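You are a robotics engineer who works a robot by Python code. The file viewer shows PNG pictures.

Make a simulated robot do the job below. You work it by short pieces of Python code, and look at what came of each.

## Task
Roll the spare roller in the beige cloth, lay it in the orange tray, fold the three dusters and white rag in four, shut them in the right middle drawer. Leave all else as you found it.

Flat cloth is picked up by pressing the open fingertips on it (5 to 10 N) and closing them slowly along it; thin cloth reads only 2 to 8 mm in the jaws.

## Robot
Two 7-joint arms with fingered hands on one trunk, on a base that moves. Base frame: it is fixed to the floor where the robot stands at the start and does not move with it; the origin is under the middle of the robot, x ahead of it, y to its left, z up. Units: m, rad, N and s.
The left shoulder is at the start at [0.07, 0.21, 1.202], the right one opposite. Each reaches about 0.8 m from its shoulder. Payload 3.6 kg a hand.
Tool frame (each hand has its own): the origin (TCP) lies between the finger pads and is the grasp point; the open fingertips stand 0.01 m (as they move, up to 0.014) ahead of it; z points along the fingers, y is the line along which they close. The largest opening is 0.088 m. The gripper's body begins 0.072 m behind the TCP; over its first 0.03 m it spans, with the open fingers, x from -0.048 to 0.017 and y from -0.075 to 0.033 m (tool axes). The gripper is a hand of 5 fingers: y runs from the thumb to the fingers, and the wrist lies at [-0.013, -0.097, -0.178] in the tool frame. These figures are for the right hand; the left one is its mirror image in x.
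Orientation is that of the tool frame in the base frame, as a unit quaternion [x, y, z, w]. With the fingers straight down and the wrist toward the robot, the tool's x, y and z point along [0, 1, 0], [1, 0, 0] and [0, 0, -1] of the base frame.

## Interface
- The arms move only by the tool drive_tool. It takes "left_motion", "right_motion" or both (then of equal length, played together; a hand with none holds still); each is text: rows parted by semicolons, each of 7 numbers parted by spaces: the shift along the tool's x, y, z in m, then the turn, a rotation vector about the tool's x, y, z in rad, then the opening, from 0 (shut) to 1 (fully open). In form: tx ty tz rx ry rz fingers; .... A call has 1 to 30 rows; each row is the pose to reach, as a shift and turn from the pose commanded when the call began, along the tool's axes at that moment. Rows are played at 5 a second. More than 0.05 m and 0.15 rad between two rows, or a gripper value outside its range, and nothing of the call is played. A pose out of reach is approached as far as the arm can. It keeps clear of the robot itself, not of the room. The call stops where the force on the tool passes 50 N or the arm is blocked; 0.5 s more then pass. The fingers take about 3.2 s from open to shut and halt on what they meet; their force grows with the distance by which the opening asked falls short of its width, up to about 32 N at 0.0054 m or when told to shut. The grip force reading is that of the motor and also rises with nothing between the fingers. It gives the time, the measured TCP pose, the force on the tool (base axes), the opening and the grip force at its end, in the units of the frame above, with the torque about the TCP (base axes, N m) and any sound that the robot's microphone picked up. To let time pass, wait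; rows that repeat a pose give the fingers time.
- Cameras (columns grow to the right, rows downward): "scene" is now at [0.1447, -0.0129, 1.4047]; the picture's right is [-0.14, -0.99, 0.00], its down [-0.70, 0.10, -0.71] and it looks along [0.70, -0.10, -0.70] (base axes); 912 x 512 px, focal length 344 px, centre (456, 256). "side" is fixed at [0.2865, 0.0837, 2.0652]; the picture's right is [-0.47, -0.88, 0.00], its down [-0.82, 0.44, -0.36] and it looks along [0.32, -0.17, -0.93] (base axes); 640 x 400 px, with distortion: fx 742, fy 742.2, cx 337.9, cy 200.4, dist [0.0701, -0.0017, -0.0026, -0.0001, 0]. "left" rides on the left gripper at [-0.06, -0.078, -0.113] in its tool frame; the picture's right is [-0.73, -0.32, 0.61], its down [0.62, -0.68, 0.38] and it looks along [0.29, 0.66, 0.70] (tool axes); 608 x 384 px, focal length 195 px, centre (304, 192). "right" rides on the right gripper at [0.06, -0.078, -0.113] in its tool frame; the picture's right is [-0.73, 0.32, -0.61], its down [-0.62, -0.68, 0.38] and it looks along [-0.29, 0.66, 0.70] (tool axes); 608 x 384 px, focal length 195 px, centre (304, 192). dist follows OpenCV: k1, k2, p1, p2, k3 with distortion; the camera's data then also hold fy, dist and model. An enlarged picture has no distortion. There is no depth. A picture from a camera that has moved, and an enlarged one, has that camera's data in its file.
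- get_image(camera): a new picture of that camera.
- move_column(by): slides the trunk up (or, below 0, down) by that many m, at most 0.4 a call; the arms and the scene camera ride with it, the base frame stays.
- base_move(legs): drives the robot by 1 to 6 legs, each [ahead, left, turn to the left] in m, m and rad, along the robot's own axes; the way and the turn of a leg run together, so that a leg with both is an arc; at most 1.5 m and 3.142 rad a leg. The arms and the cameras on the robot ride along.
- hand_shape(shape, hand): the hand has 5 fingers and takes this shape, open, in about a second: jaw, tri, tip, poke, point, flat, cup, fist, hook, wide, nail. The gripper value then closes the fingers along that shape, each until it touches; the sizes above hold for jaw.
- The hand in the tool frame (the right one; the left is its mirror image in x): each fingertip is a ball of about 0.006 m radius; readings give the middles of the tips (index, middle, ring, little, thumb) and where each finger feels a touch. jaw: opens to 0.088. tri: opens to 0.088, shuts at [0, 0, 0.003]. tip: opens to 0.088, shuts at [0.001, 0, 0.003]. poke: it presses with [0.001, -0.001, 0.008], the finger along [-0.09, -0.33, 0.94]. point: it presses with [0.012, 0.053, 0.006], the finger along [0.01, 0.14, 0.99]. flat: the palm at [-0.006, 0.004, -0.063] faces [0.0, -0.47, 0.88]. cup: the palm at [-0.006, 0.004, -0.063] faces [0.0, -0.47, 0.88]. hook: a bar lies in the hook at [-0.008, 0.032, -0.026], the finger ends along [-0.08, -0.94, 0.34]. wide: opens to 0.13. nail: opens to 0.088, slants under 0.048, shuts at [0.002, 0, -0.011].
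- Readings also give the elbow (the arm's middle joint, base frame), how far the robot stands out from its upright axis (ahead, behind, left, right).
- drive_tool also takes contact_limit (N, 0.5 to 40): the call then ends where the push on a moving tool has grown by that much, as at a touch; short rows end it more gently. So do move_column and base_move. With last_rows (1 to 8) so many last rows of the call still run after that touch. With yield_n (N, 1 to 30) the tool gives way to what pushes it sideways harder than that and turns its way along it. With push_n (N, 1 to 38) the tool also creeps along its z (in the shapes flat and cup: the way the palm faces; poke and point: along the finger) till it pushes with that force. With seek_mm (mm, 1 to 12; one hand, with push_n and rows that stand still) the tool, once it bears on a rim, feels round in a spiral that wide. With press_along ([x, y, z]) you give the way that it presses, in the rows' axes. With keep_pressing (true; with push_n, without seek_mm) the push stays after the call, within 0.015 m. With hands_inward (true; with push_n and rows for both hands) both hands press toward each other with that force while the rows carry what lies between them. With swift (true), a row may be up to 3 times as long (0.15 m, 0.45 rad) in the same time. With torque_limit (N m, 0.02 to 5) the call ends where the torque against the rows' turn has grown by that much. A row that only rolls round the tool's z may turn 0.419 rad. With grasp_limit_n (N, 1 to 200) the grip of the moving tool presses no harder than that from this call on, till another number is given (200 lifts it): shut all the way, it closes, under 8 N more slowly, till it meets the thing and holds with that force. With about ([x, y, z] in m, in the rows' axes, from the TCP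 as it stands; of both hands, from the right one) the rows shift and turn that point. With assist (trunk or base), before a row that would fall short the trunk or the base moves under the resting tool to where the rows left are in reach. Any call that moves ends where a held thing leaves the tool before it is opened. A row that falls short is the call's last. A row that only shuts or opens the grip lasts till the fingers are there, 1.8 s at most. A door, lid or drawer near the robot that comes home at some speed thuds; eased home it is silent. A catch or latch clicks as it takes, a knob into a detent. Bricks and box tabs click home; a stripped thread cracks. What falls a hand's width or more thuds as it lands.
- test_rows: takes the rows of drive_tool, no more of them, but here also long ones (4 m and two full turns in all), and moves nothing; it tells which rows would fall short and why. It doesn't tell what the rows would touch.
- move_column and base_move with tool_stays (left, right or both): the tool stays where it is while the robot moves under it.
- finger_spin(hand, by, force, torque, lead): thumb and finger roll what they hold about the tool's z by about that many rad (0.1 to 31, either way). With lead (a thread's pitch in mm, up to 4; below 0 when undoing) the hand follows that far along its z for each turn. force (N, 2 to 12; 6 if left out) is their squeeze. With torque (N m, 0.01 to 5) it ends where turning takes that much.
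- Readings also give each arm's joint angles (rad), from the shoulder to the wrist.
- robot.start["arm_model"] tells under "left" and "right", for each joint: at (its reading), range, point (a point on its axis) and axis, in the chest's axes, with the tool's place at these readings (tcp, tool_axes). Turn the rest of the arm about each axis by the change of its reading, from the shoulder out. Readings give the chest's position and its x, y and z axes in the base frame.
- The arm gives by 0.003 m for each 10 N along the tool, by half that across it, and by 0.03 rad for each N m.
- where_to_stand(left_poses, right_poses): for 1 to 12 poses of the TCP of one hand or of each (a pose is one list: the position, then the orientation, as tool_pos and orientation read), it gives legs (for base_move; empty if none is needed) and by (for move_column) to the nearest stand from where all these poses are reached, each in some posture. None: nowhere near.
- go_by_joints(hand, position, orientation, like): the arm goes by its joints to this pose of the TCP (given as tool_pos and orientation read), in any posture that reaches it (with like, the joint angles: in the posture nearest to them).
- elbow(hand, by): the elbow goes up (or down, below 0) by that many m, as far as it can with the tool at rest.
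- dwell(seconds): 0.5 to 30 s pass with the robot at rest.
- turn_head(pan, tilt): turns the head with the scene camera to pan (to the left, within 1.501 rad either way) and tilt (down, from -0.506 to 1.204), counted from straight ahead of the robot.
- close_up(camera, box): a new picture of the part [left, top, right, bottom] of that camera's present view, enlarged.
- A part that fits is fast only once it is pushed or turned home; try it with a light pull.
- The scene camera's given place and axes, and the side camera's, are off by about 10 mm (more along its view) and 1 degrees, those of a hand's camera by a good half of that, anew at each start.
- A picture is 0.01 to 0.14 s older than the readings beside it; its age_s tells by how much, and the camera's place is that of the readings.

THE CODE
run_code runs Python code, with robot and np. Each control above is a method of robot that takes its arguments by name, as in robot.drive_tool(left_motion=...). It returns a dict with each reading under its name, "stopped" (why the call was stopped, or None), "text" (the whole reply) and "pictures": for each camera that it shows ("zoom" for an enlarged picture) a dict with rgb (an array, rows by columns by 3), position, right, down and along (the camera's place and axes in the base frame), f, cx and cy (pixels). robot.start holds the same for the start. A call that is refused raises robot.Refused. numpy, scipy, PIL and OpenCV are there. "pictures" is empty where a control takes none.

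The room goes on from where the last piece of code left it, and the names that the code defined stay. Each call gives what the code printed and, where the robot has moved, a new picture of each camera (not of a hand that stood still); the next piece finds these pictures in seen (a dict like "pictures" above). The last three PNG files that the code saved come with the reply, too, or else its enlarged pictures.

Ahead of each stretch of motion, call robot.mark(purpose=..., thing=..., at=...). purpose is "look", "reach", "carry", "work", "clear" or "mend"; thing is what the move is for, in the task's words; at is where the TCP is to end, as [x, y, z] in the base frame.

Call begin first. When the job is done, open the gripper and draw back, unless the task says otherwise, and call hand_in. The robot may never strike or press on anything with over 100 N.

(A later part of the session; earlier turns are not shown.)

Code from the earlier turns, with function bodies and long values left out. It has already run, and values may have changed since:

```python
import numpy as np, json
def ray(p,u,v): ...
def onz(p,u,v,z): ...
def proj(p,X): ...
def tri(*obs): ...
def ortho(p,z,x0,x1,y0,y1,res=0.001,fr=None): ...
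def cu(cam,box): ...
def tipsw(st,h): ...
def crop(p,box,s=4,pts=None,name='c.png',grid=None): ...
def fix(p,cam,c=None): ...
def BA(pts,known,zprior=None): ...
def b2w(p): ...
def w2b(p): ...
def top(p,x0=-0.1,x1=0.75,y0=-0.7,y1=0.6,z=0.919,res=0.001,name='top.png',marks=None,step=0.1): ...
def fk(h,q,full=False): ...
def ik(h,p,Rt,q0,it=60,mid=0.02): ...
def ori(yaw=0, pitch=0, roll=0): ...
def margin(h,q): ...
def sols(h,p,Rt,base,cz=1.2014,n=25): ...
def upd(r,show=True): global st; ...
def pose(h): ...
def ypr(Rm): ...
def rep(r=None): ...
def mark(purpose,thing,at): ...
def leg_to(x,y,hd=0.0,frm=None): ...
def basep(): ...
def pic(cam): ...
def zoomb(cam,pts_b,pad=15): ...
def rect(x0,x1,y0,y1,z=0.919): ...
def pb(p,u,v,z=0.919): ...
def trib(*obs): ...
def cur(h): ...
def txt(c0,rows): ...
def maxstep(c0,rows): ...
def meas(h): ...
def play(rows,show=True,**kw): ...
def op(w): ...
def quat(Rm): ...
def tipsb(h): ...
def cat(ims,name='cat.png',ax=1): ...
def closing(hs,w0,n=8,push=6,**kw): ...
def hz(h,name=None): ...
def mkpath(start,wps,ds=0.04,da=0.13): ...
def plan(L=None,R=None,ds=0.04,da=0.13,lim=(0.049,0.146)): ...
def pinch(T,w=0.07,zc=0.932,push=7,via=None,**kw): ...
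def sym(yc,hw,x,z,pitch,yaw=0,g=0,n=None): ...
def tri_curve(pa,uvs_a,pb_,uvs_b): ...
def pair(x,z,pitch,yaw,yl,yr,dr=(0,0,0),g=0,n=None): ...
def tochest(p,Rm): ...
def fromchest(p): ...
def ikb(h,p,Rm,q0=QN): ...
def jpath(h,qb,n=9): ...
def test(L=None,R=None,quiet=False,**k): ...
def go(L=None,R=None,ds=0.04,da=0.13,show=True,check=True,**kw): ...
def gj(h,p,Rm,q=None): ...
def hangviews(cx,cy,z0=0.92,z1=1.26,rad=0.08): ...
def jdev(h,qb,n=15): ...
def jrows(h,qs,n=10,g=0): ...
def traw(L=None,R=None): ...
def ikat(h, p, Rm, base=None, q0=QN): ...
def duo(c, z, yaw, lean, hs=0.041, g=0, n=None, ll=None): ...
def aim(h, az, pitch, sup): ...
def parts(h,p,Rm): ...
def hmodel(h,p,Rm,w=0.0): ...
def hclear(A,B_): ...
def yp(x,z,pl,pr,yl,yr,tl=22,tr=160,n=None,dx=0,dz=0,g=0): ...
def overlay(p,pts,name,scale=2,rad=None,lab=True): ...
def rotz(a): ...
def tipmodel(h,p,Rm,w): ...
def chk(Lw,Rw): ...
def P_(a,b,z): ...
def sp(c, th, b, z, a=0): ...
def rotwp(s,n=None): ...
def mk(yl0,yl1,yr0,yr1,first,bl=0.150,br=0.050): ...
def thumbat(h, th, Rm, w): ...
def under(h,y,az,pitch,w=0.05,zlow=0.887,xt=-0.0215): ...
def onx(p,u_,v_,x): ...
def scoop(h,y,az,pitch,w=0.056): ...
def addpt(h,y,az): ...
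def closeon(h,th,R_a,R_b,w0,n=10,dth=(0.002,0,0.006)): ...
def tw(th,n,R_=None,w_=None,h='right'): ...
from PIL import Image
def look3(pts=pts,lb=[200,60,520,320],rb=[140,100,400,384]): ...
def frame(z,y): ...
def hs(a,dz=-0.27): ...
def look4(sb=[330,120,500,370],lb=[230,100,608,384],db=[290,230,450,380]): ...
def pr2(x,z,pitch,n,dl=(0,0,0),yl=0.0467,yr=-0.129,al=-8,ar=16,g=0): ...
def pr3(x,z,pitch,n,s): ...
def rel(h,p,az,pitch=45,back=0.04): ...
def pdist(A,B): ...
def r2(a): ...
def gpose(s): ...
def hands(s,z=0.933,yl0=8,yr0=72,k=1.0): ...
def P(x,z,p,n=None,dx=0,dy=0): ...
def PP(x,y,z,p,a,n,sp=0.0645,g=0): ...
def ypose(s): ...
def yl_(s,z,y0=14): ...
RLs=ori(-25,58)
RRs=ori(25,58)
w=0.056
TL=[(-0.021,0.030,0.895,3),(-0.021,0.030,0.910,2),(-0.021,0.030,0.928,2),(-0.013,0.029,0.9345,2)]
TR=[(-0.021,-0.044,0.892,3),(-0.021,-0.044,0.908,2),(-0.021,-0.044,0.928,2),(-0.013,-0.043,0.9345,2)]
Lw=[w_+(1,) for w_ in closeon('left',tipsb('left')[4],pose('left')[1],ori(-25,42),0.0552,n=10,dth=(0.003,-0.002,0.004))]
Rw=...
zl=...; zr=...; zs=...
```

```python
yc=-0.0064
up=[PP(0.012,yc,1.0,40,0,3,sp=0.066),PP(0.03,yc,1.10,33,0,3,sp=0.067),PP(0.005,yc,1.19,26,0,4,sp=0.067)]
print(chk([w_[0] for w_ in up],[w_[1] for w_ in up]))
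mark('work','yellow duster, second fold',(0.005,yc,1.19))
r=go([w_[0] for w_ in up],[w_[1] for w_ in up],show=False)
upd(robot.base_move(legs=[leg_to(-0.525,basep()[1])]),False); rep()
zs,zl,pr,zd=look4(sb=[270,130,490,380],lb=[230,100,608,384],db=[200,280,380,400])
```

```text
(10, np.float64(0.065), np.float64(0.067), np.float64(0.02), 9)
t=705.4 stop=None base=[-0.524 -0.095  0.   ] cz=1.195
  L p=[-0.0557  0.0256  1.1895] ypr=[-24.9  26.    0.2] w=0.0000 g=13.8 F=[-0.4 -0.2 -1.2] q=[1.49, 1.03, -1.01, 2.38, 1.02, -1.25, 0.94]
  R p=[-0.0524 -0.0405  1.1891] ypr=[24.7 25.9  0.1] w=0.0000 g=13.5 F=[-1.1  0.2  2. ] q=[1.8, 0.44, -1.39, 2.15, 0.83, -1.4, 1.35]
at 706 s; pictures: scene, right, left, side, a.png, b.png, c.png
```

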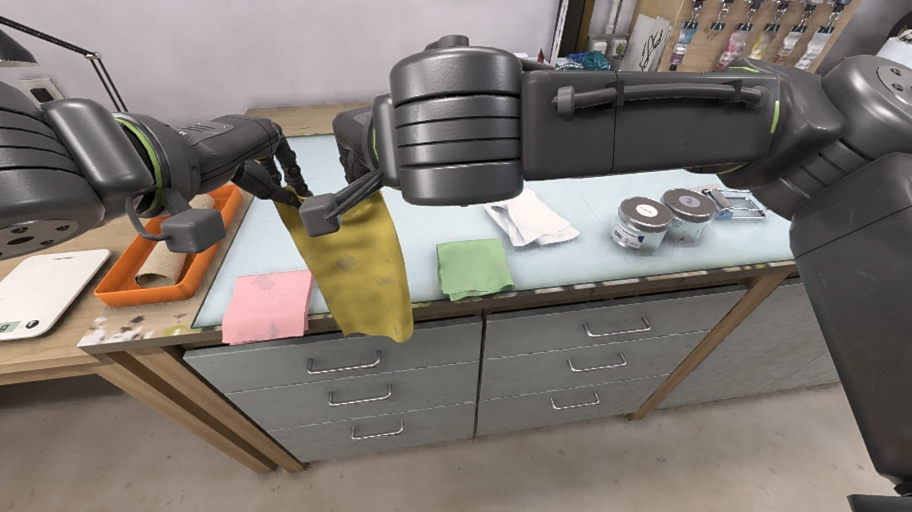

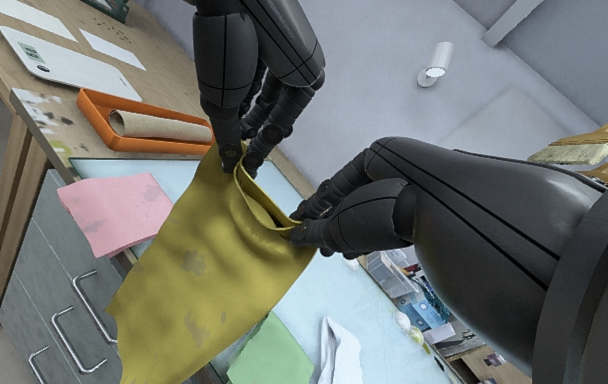

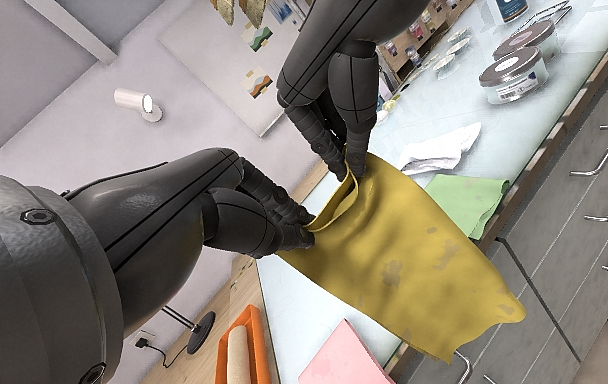

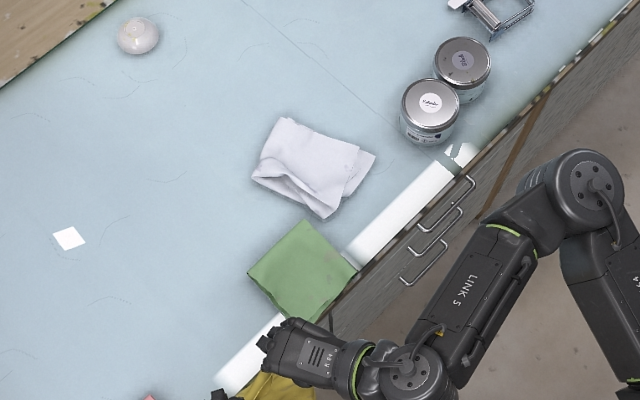

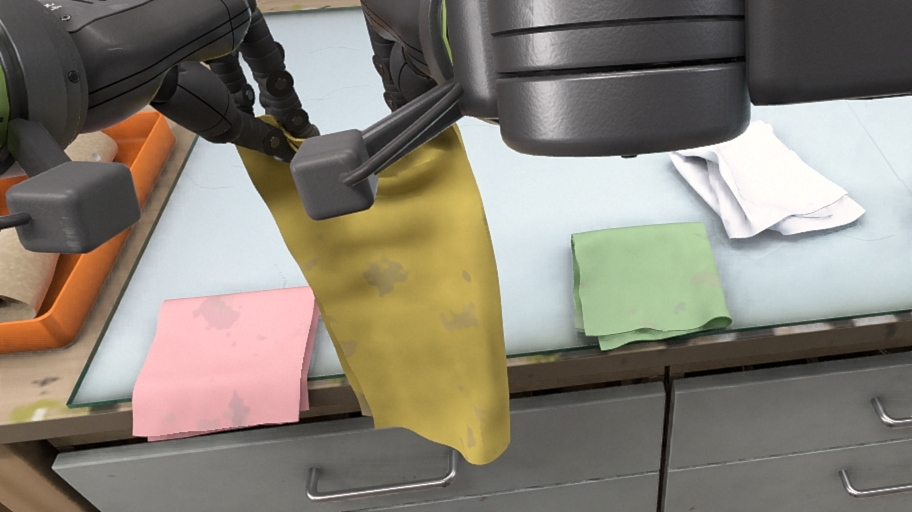

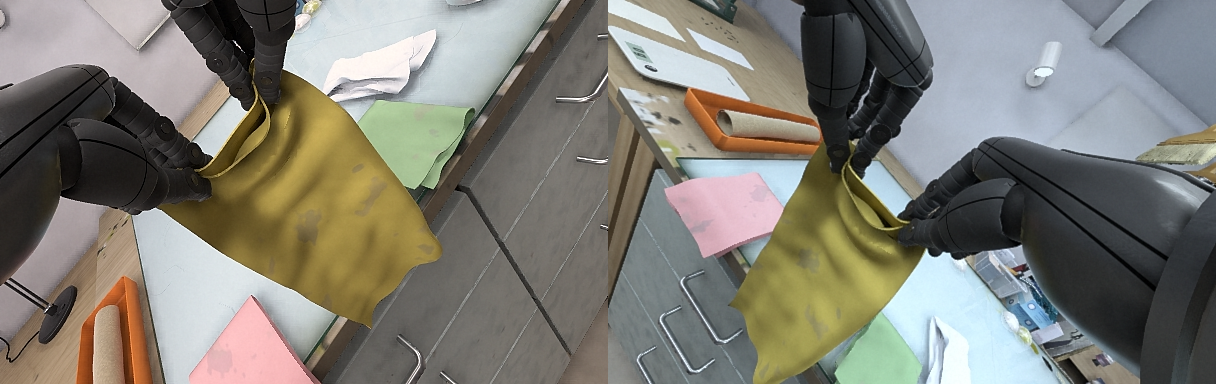

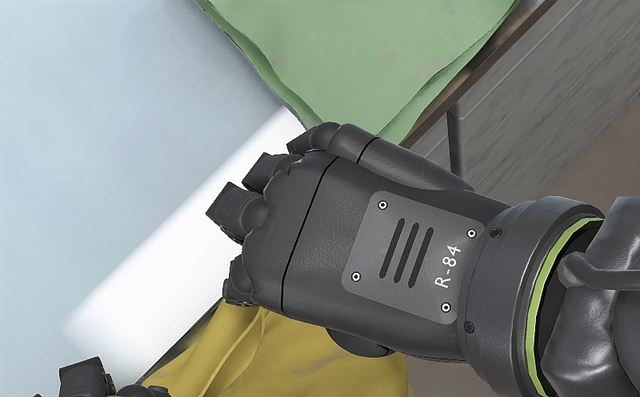

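```python
zs=fix(cu('scene',[300,260,440,360]),'scene'); Image.fromarray(zs['rgb']).save('a.png')
zl=fix(cu('left',[380,230,560,380]),'left'); zr=fix(cu('right',[70,264,260,384]),'right'); Image.fromarray(np.hstack([zl['rgb'],zr['rgb']])).save('b.png')
```

```text
at 709 s; pictures: a.png, b.png
```

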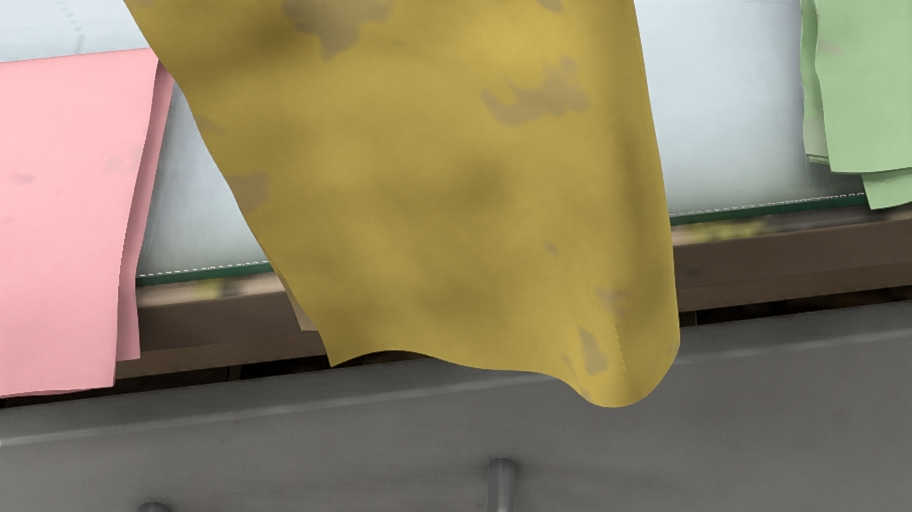

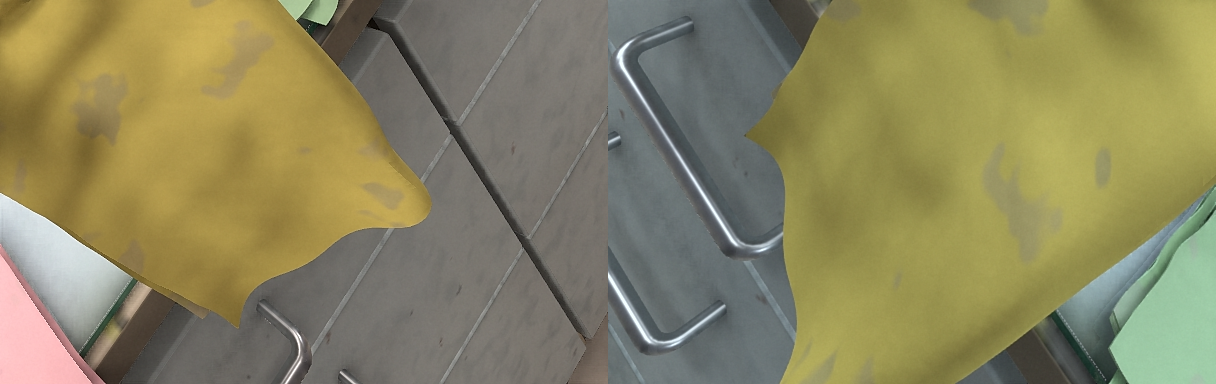

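```python
print('c3',trib((zs,331,366),(zl,237,327),(zr,136,135)),'c4',trib((zs,302,330),(zl,202,319)))
W=[PP(-0.052,yc,1.13,28,0,2,sp=0.067),PP(-0.046,yc,1.065,30,0,3,sp=0.067),PP(0.02,yc,1.03,28,0,3,sp=0.067),PP(0.10,yc,0.998,24,0,3,sp=0.067),PP(0.195,yc,0.985,26,0,4,sp=0.067)]
mark('work','yellow duster, second fold',(0.195,yc,0.985))
r=go([w_[0] for w_ in W],[w_[1] for w_ in W])
zs,zl,pr,zd=look4(sb=[310,200,470,340],lb=[230,100,608,384],db=[100,250,330,400])
```

```text
c3 (array([-0.0602,  0.0338,  0.9429]), [0.0007, 0.0013, 0.0011]) c4 (array([-0.0495,  0.0416,  0.947 ]), [0.0005, 0.0005])
t=712.4 stop=None base=[-0.524 -0.095  0.   ] cz=1.195
  L p=[0.1938 0.0276 0.9863] ypr=[-25.   25.9   0.1] w=0.0000 g=14.0 F=[-0.5 -0.7 -0.4] q=[1.27, 0.61, -1.36, 1.3, 0.87, -0.49, 0.51]
  R p=[ 0.1957 -0.0398  0.9857] ypr=[25.3 25.8  0.1] w=0.0000 g=13.6 F=[-0.9  1.2  2.4] q=[1.54, 0.15, -1.84, 1.06, 0.65, -0.48, 1.2]
  | left joints allow a turn about the tool's z of: [0.0, -2.094] | right joints allow a turn about the tool's z of: [1.222, -0.175]
at 712 s; pictures: scene, right, left, side, a.png, b.png, c.png
```

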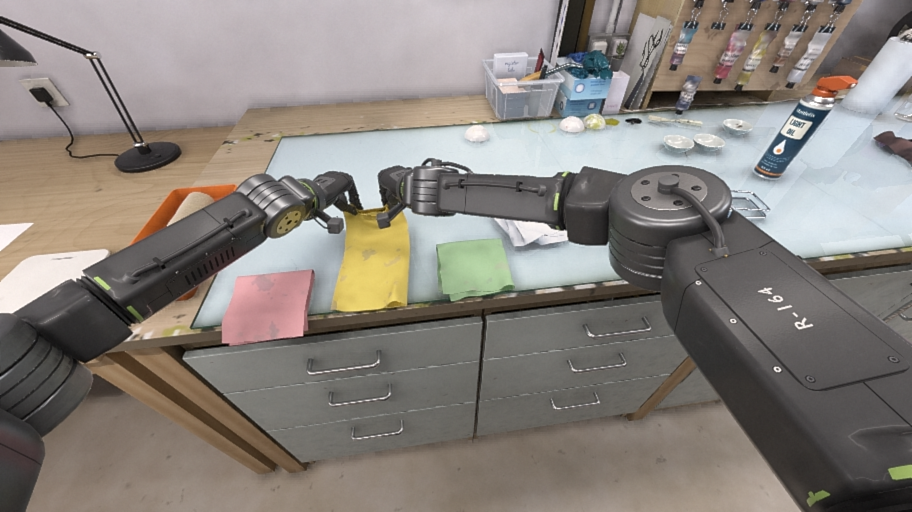

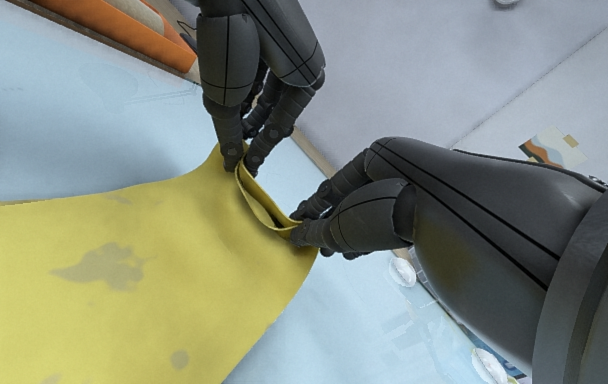

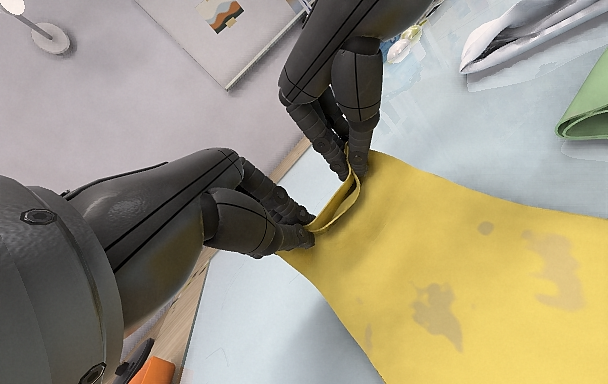

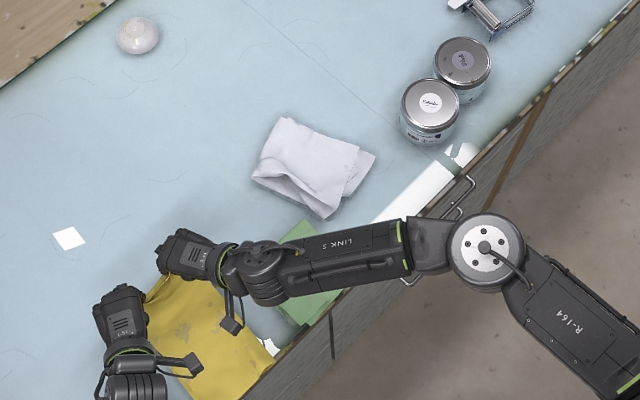

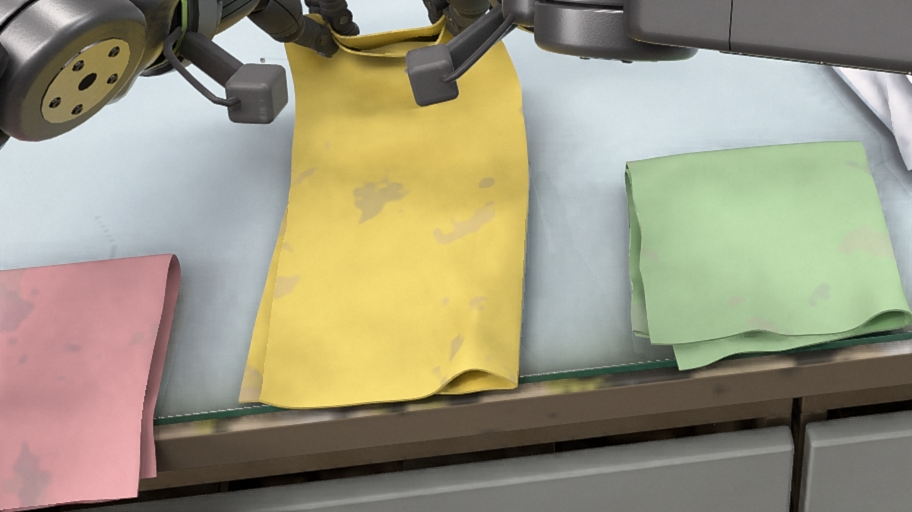

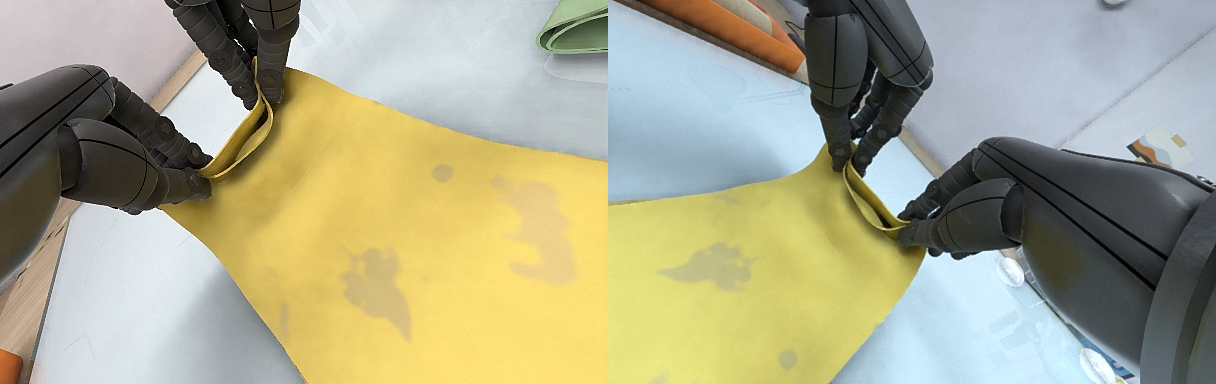

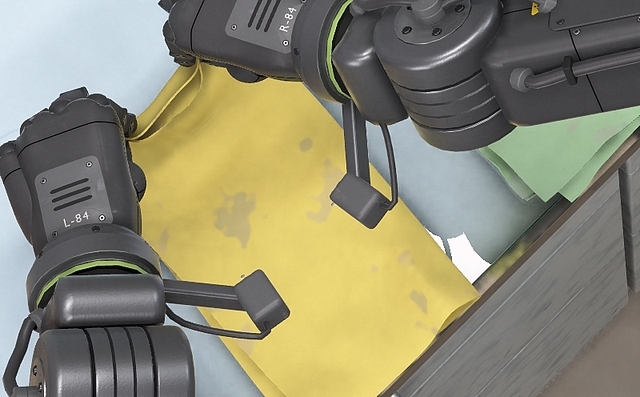

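```python
NL=pb(zs,259,404,0.924); NL4=pb(zs,239,401,0.921); NR,e=trib((zs,518,386),(zd,480,295)); print(NL.round(4),NL4.round(4),NR.round(4),e)
print('sides',pb(zs,280,250,0.923).round(4),pb(zs,526,250,0.924).round(4),pb(zs,289,200,0.925).round(4),pb(zs,528,190,0.925).round(4))
```

```text
[-0.0036  0.0578  0.924 ] [0.0018 0.0681 0.921 ] [-0.0085 -0.0586  0.9215] [0.0003, 0.0003]
sides [0.0938 0.0576 0.923 ] [ 0.0747 -0.0665  0.924 ] [0.128  0.0556 0.925 ] [ 0.1173 -0.0695  0.925 ]
at 712 s; pictures: none, as the robot has not moved
```

```python
W=[PP(0.168,-0.006,1.010,27,-1,2,sp=0.067),PP(0.117,-0.003,1.02,30,-2,2,sp=0.067),PP(0.068,0.001,1.004,35,-3,2,sp=0.067),PP(0.033,0.004,0.978,40,-3,2,sp=0.067),PP(0.011,0.005,0.952,43,-3,2,sp=0.067)]
mark('work','yellow duster, second fold',(0.011,0.005,0.95))
r=go([w_[0] for w_ in W],[w_[1] for w_ in W])
zs,zl,zr,zd=look3([(-0.05,-0.11,0.9),(-0.05,0.12,0.9),(0.14,-0.11,0.93),(0.14,0.12,0.93)],lb=[240,120,460,330],rb=[150,120,370,330])
```

```text
t=715.0 stop=None base=[-0.525 -0.095  0.   ] cz=1.194
  L p=[0.0108 0.038  0.9511] ypr=[-27.8  43.4  -0.1] w=0.0000 g=14.0 F=[-0.6 -0.6 -0.5] q=[0.46, 0.96, -0.87, 2.08, -0.21, -0.45, 1.19]
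  R p=[ 0.01   -0.0273  0.951 ] ypr=[21.9 43.2 -0.3] w=0.0000 g=13.8 F=[-0.4  0.5  3.3] q=[1.25, 0.37, -1.83, 1.91, -0.32, -1.22, 1.76]
  | left joints allow a turn about the tool's z of: [5.061, -1.396] | right joints allow a turn about the tool's z of: [0.873, -3.665]
at 715 s; pictures: scene, right, left, side, a.png, b.png, c.png
```

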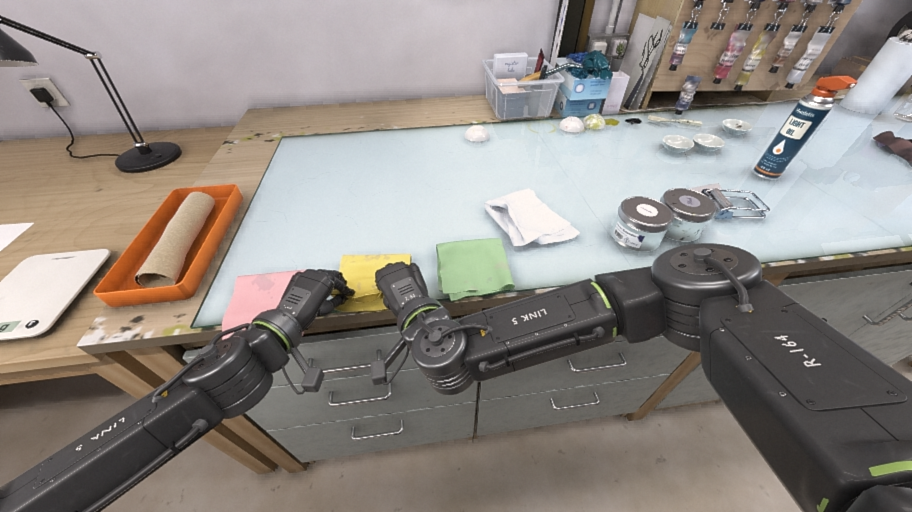

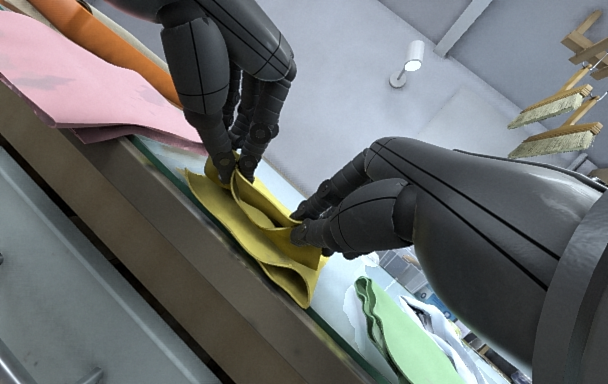

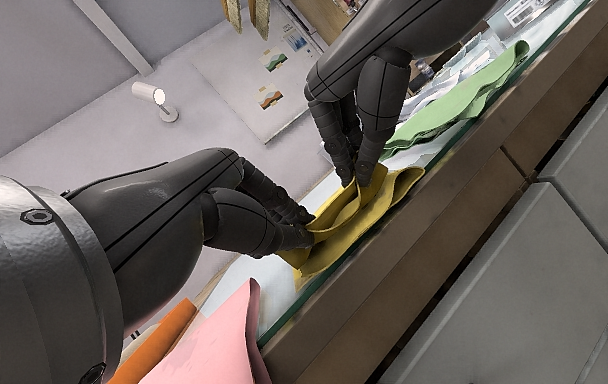

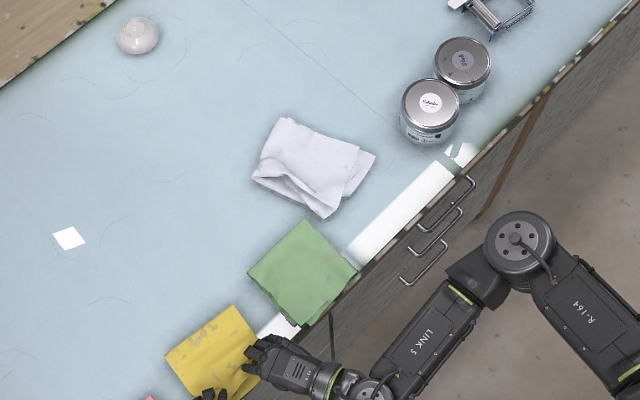

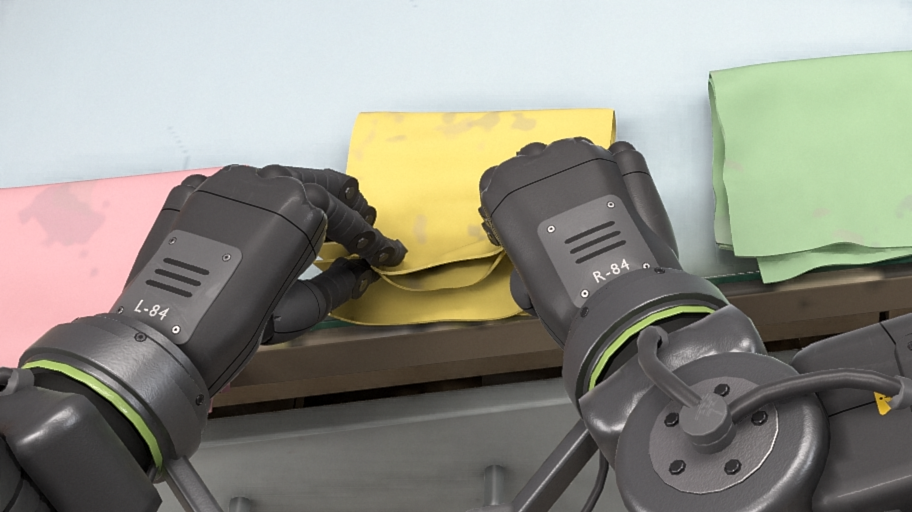

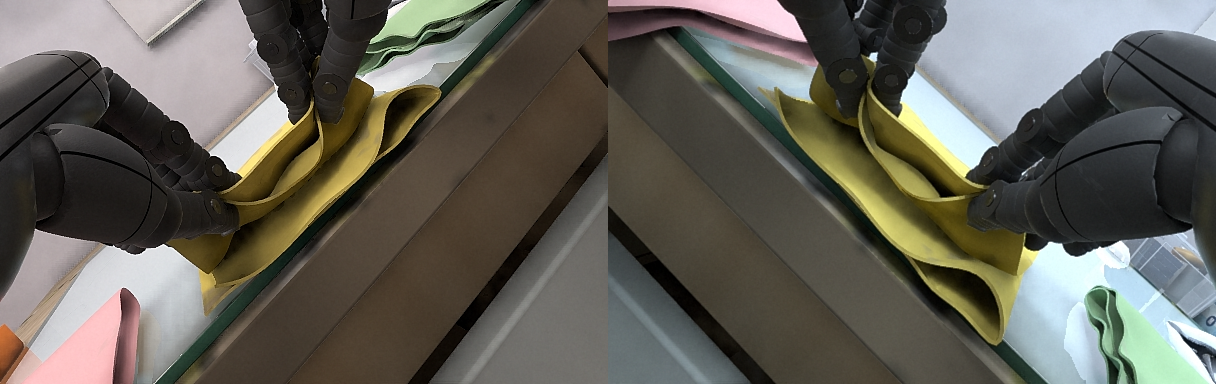

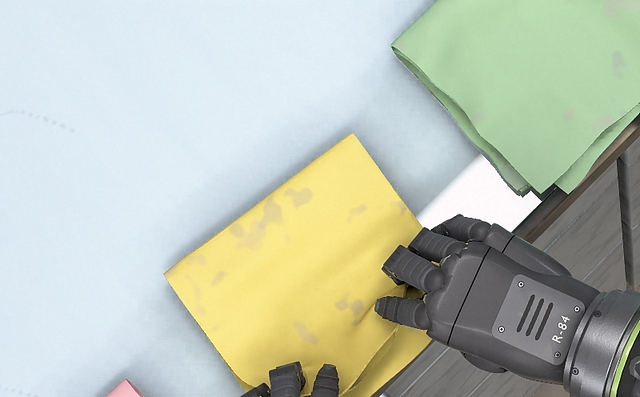

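```python
Lw=rel('left',(0.0095,0.037,0.941),-28,back=0.045); Rw=rel('right',(0.008,-0.030,0.941),22,back=0.045)
print(chk(Lw,Rw))
mark('clear','yellow duster',(-0.027,0.004,0.965))
r=go(Lw,Rw)
zs,zl,zr,zd=look3([(-0.05,-0.11,0.9),(-0.05,0.12,0.9),(0.14,-0.11,0.93),(0.14,0.12,0.93)],lb=[240,120,460,330],rb=[150,120,370,330])
```

```text
(9, np.float64(0.06), np.float64(0.067), np.float64(0.027), 7)
t=717.4 stop=None base=[-0.526 -0.095  0.   ] cz=1.195
  L p=[-0.0281  0.0337  0.9667] ypr=[-28.4  44.7   0.3] w=0.0241 g=0.1 F=[-0.9 -0.6 -0.7] q=[0.34, 1.01, -0.8, 2.24, -0.28, -0.51, 1.22]
  R p=[-0.0301 -0.0275  0.9664] ypr=[21.7 45.   0.2] w=0.0221 g=0.0 F=[-1.1  0.9  2.4] q=[1.13, 0.41, -1.72, 2.05, -0.4, -1.31, 1.63]
  | left joints allow a turn about the tool's z of: [4.712, -1.396] | right joints allow a turn about the tool's z of: [0.873, -3.142]
at 717 s; pictures: scene, right, left, side, a.png, b.png, c.png
```

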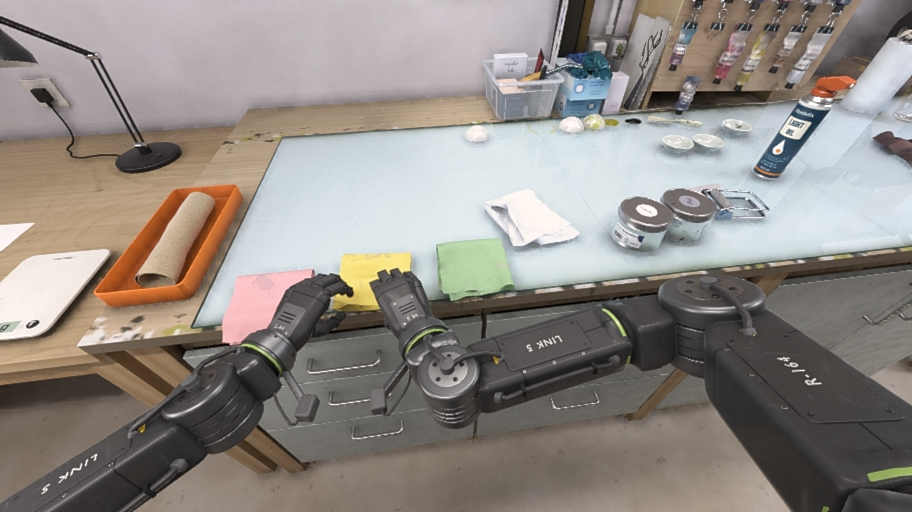

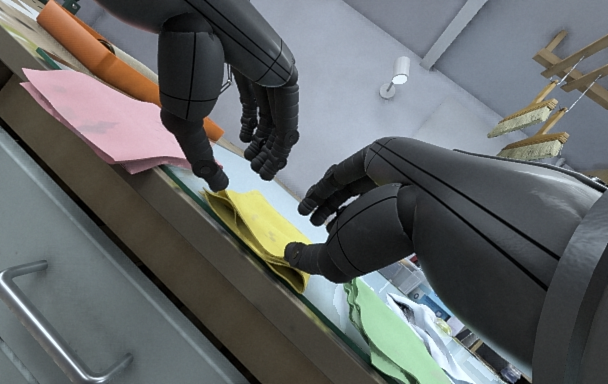

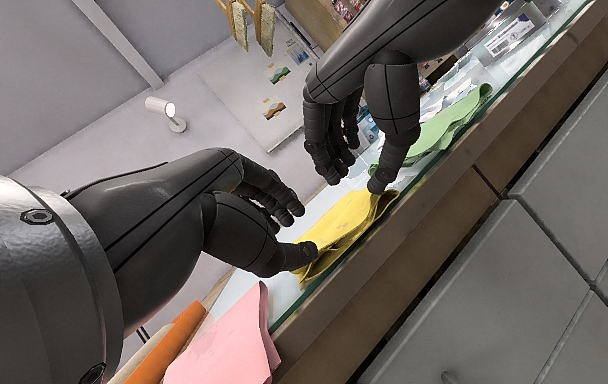

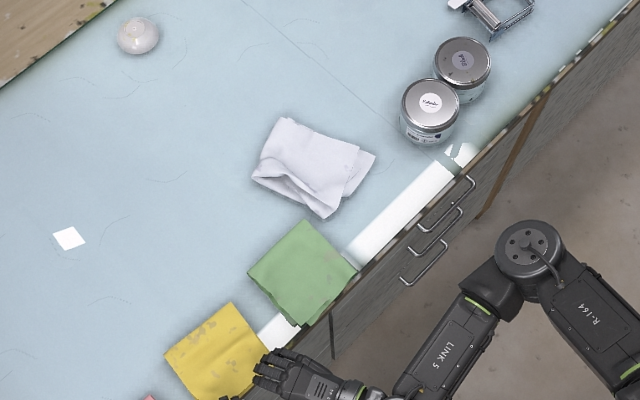

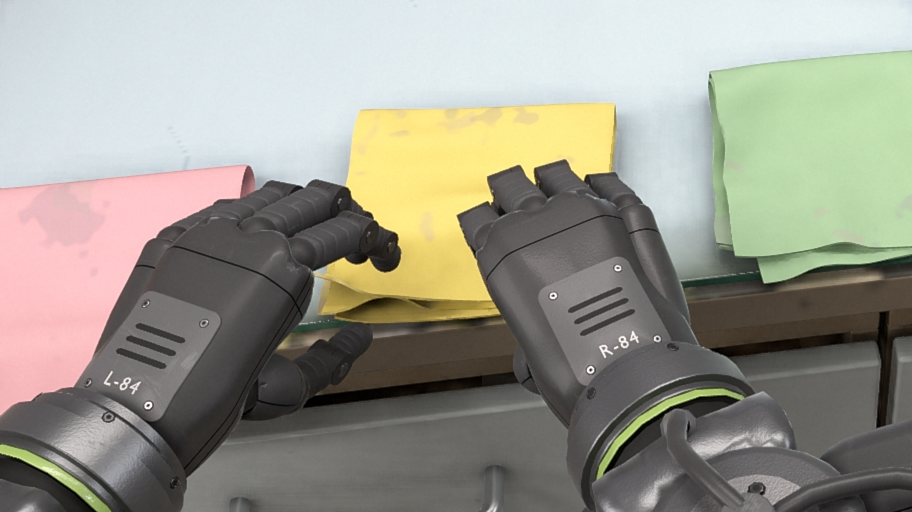

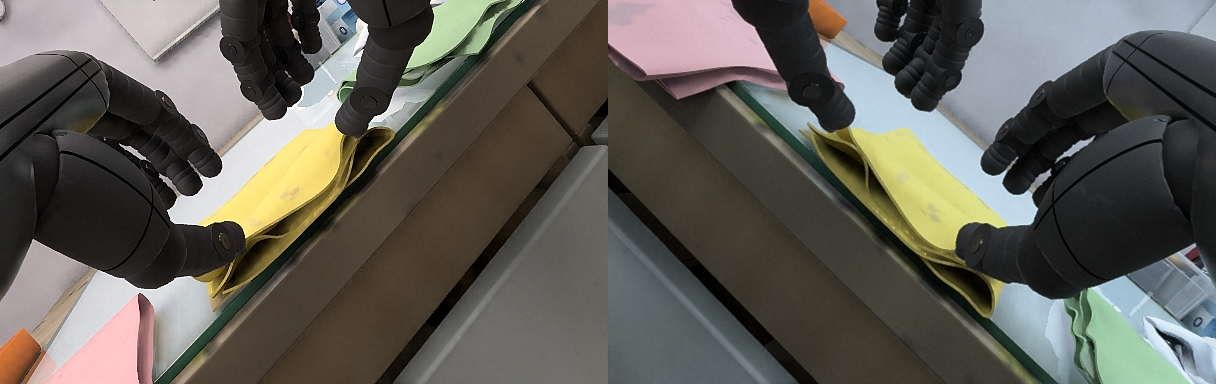

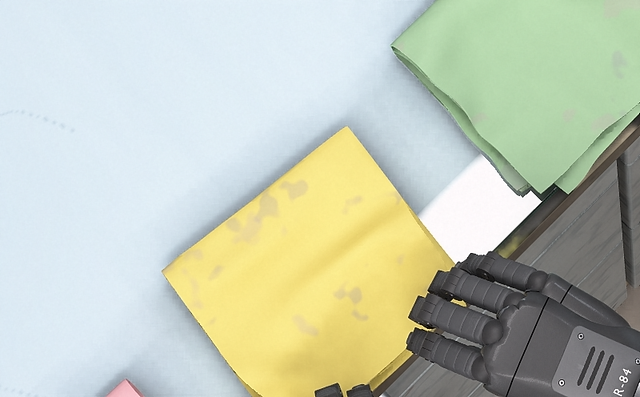

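```python
WB=[(0.09,-0.23,0.92),(0.09,-0.43,0.92),(0.30,-0.23,0.95),(0.30,-0.43,0.95)]
zs=zoomb('scene',WB,pad=4); Image.fromarray(zs['rgb']).save('a.png')
zd=zoomb('side',WB,pad=2); Image.fromarray(zd['rgb']).save('b.png')
zr=fix(cu('right',[380,290,470,375]),'right'); zl=fix(cu('left',[400,60,490,130]),'left'); Image.fromarray(np.hstack([zl['rgb'],zr['rgb']])).save('c.png')
```

```text
at 717 s; pictures: a.png, b.png, c.png
```

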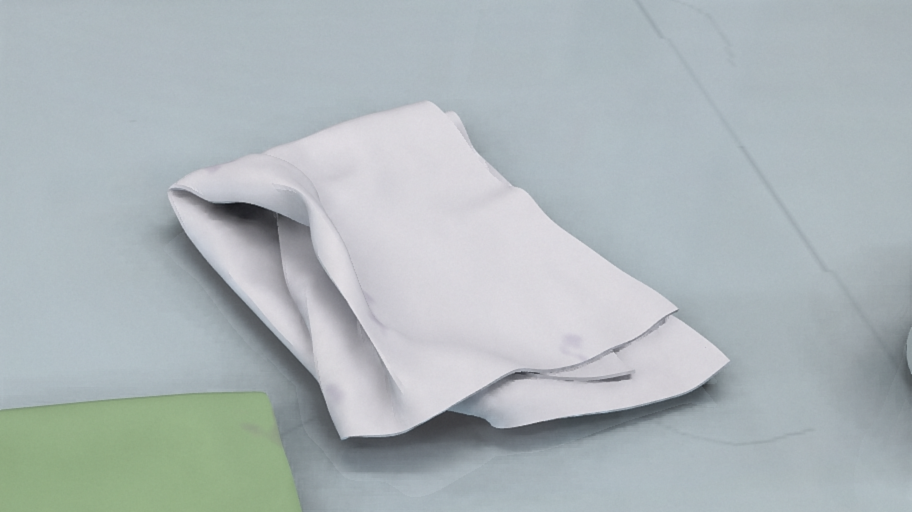

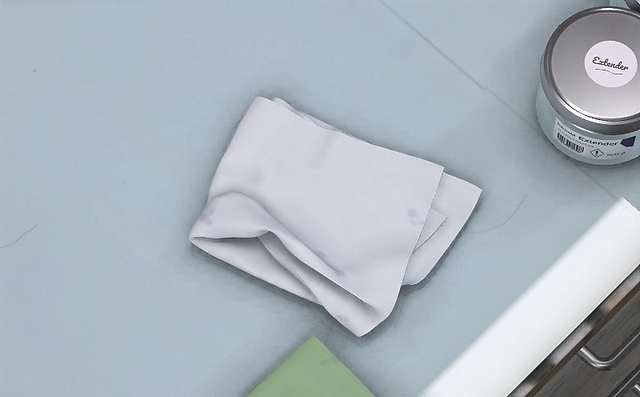

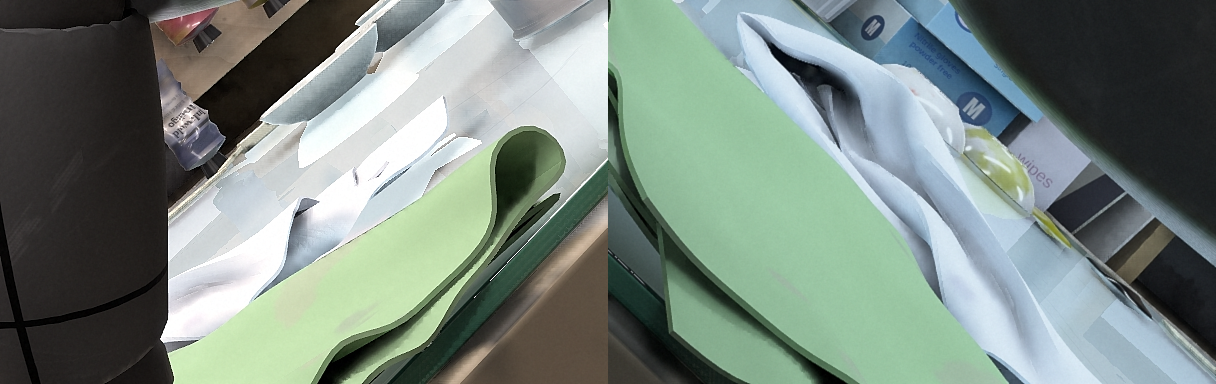

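```python
RLp_=ori(-20,28); RRp_=ori(20,28)
Lw=[(np.array([0.0,0.02,0.975]),ori(-25,38),op(0.008),2),(np.array([0.05,0.0,0.962]),RLp_,0,4),(np.array([0.052,0.0,0.940]),RLp_,0,2)]
Rw=[(np.array([-0.005,-0.075,0.978]),ori(21,38),op(0.008),2),(np.array([0.05,-0.178,0.962]),RRp_,0,4),(np.array([0.052,-0.182,0.940]),RRp_,0,2)]
print(test(Lw,Rw),chk(Lw,Rw))
mark('reach','yellow and green dusters',(0.052,-0.09,0.935))
r=go(Lw,Rw,show=False)
pa=[0,-float(np.sin(np.radians(28))),float(np.cos(np.radians(28)))]
Lw=[(np.array([0.052,0.0,0.935]),RLp_,0,4),(np.array([0.028,0.010,0.935]),RLp_,0,4)]
Rw=[(np.array([0.052,-0.182,0.935]),RRp_,0,4),(np.array([0.023,-0.152,0.935]),RRp_,0,4)]
mark('work','yellow and green dusters',(0.025,-0.07,0.935))
r=go(Lw,Rw,push_n=4,press_along=pa)
```

```text
8 rows: every row is in reach
True (8, np.float64(0.077), np.float64(0.182), np.float64(0.036), 0)
t=722.5 stop=None base=[-0.526 -0.096  0.   ] cz=1.195
  L p=[0.0284 0.0093 0.9307] ypr=[-20.4  28.2   0.2] w=0.0000 g=13.8 F=[ 0.2 -1.2  3.9] q=[0.7, 0.8, -1.04, 2.03, 0.13, -0.86, 0.99]
  R p=[ 0.0242 -0.1513  0.9357] ypr=[19.6 28.1  0.5] w=0.0000 g=13.7 F=[-0.9 -0.   1.9] q=[1.23, 0.74, -1.67, 2.02, 0.03, -0.96, 1.49]
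  | left joints allow a turn about the tool's z of: [0.698, -0.698] | right joints allow a turn about the tool's z of: [0.524, -5.76]
at 723 s; pictures: scene, right, left, side
```

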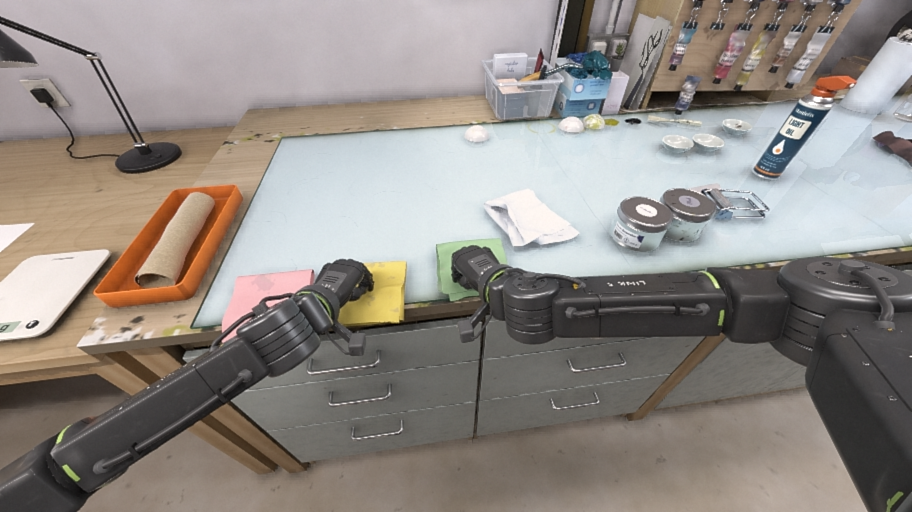

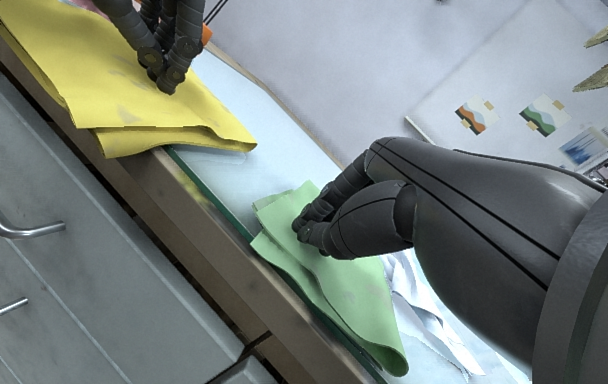

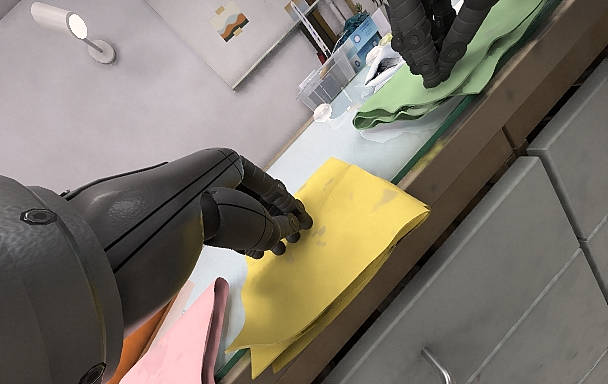

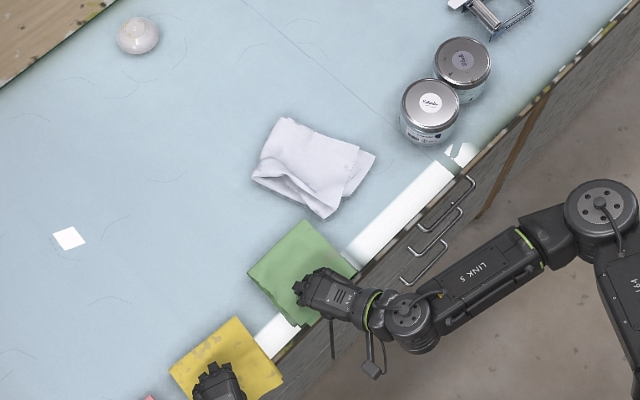

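```python
pL,RL=pose('left')
Rw=[(np.array([0.050,-0.178,0.943]),RRp_,0,2),(np.array([0.052,-0.180,0.9305]),RRp_,0,3),(np.array([0.023,-0.151,0.9305]),RRp_,0,4)]
Lw=[(pL+[-0.002,0,0.025],RL,0,2),(np.array([0.01,0.0,0.985]),ori(-22,36),0,3),(np.array([-0.01,-0.01,1.0]),ori(-25,42),0,4)]
mark('work','green duster',Rw[-1][0])
r=go(Lw,Rw)
```

```text
t=725.1 stop=None base=[-0.526 -0.096  0.   ] cz=1.196
  L p=[-0.01   -0.0096  0.9977] ypr=[-24.9  41.7  -0. ] w=0.0000 g=2.8 F=[-0.8 -0.3 -0.6] q=[0.59, 0.87, -0.94, 2.26, -0.09, -0.8, 1.08]
  R p=[ 0.0223 -0.151   0.9312] ypr=[20.1 28.4 -0.4] w=0.0000 g=14.1 F=[-0.7  0.2  3.8] q=[1.22, 0.74, -1.68, 2.02, 0.0, -0.97, 1.5]
  | left joints allow a turn about the tool's z of: [5.236, -1.047] | right joints allow a turn about the tool's z of: [0.524, -5.76]
at 725 s; pictures: scene, right, left, side
```

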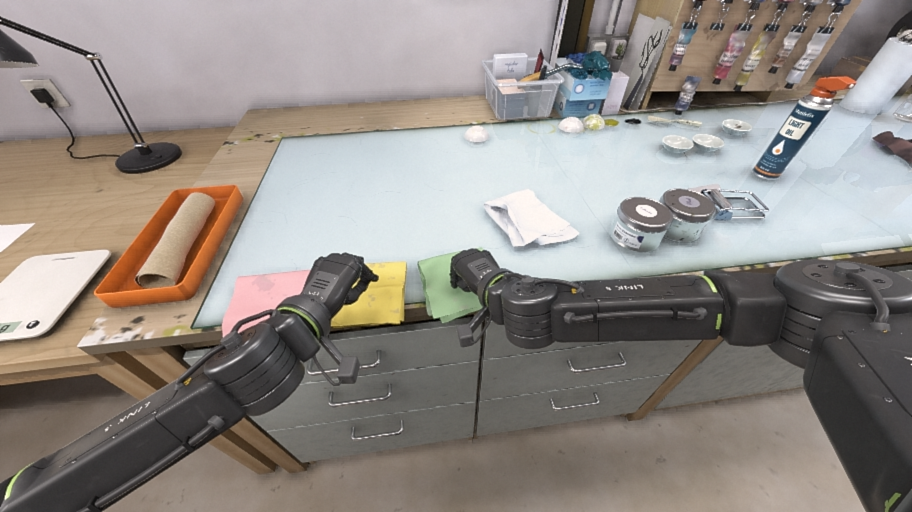

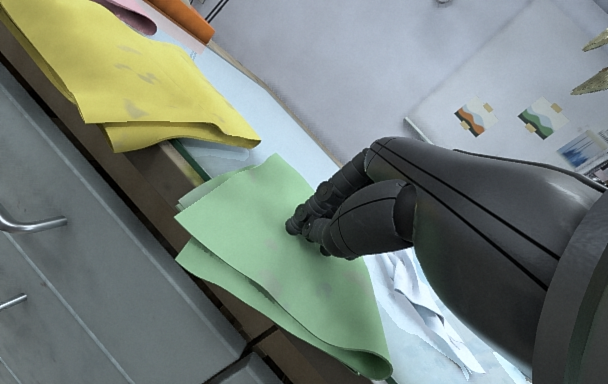

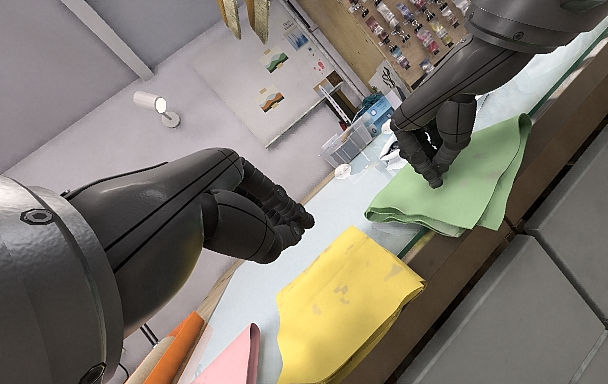

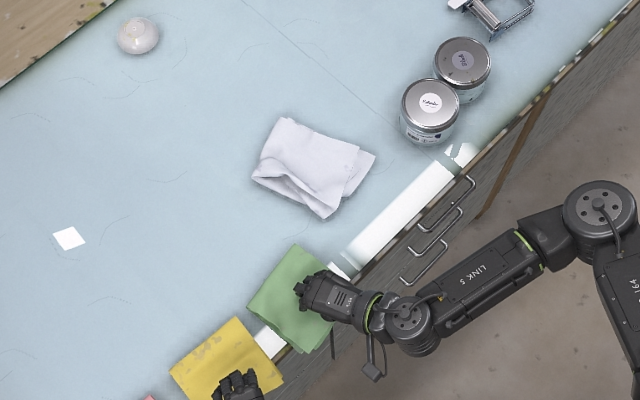

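```python
pR,RR=pose('right'); pL,RL=pose('left')
mark('reach','white rag',(0.175,-0.345,0.935))
r=go(None,[(pR+[0,0,0.025],RR,0,2),(np.array([0.06,-0.13,0.995]),ori(30,20),0,3)],show=False)
upd(robot.base_move(legs=[leg_to(-0.47,-0.33)]),False); rep()
Rw=[(np.array([0.172,-0.347,0.968]),ori(38,11),0,3),(np.array([0.175,-0.345,0.938]),ori(38,10),0,3)]
r=go(None,Rw)
r=go(None,[(np.array([0.175,-0.345,0.929]),ori(38,10),0,3)],check=False,contact_limit=4)
```

```text
t=729.7 stop=None base=[-0.47  -0.331  0.   ] cz=1.195
  L p=[ 0.0451 -0.2451  0.9979] ypr=[-24.8  41.6  -0.2] w=0.0000 g=3.0 F=[-1.4  0.3 -0.3] q=[0.59, 0.87, -0.94, 2.26, -0.08, -0.8, 1.08]
  R p=[ 0.1157 -0.3656  0.9939] ypr=[30.  19.6  0. ] w=0.0000 g=3.3 F=[-0.8  0.4  1.5] q=[1.54, 0.66, -1.74, 1.85, 0.61, -0.74, 1.14]
t=732.4 stop=None base=[-0.47  -0.331  0.   ] cz=1.195
  L p=[ 0.045 -0.245  0.998] ypr=[-24.8  41.6  -0.2] w=0.0017 g=2.8 F=[-1.   0.  -0.2] q=[0.59, 0.87, -0.94, 2.26, -0.08, -0.8, 1.08]
  R p=[ 0.1749 -0.345   0.9382] ypr=[37.8 10.3  0.1] w=0.0000 g=3.2 F=[-0.9  0.1  1. ] q=[1.58, 0.4, -1.92, 1.34, 1.23, -0.47, 0.57]
  | right joints allow a turn about the tool's z of: [1.92, 0.0]
t=734.1 stop=stopped in row 3 (right hand): the force on the tool changed by as much as was asked; the commanded pose now lies on the row's line, as far along as the tool got base=[-0.471 -0.331  0.   ] cz=1.195
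  L p=[ 0.045  -0.2451  0.998 ] ypr=[-24.8  41.6  -0.2] w=0.0006 g=3.1 F=[-1.1  0.  -0.4] q=[0.59, 0.87, -0.94, 2.26, -0.08, -0.8, 1.08]
  R p=[ 0.1754 -0.346   0.9317] ypr=[38.3 10.  -0.3] w=0.0000 g=14.3 F=[-1.   0.   3.4] q=[1.57, 0.4, -1.92, 1.33, 1.24, -0.46, 0.55]
  | right joints allow a turn about the tool's z of: [1.92, 0.0] | stopped in row 3 (right hand): the force on the tool changed by as much as was asked; the commanded pose now lies on the row's line, as far along as the tool got
at 734 s; pictures: scene, right, left, side
```

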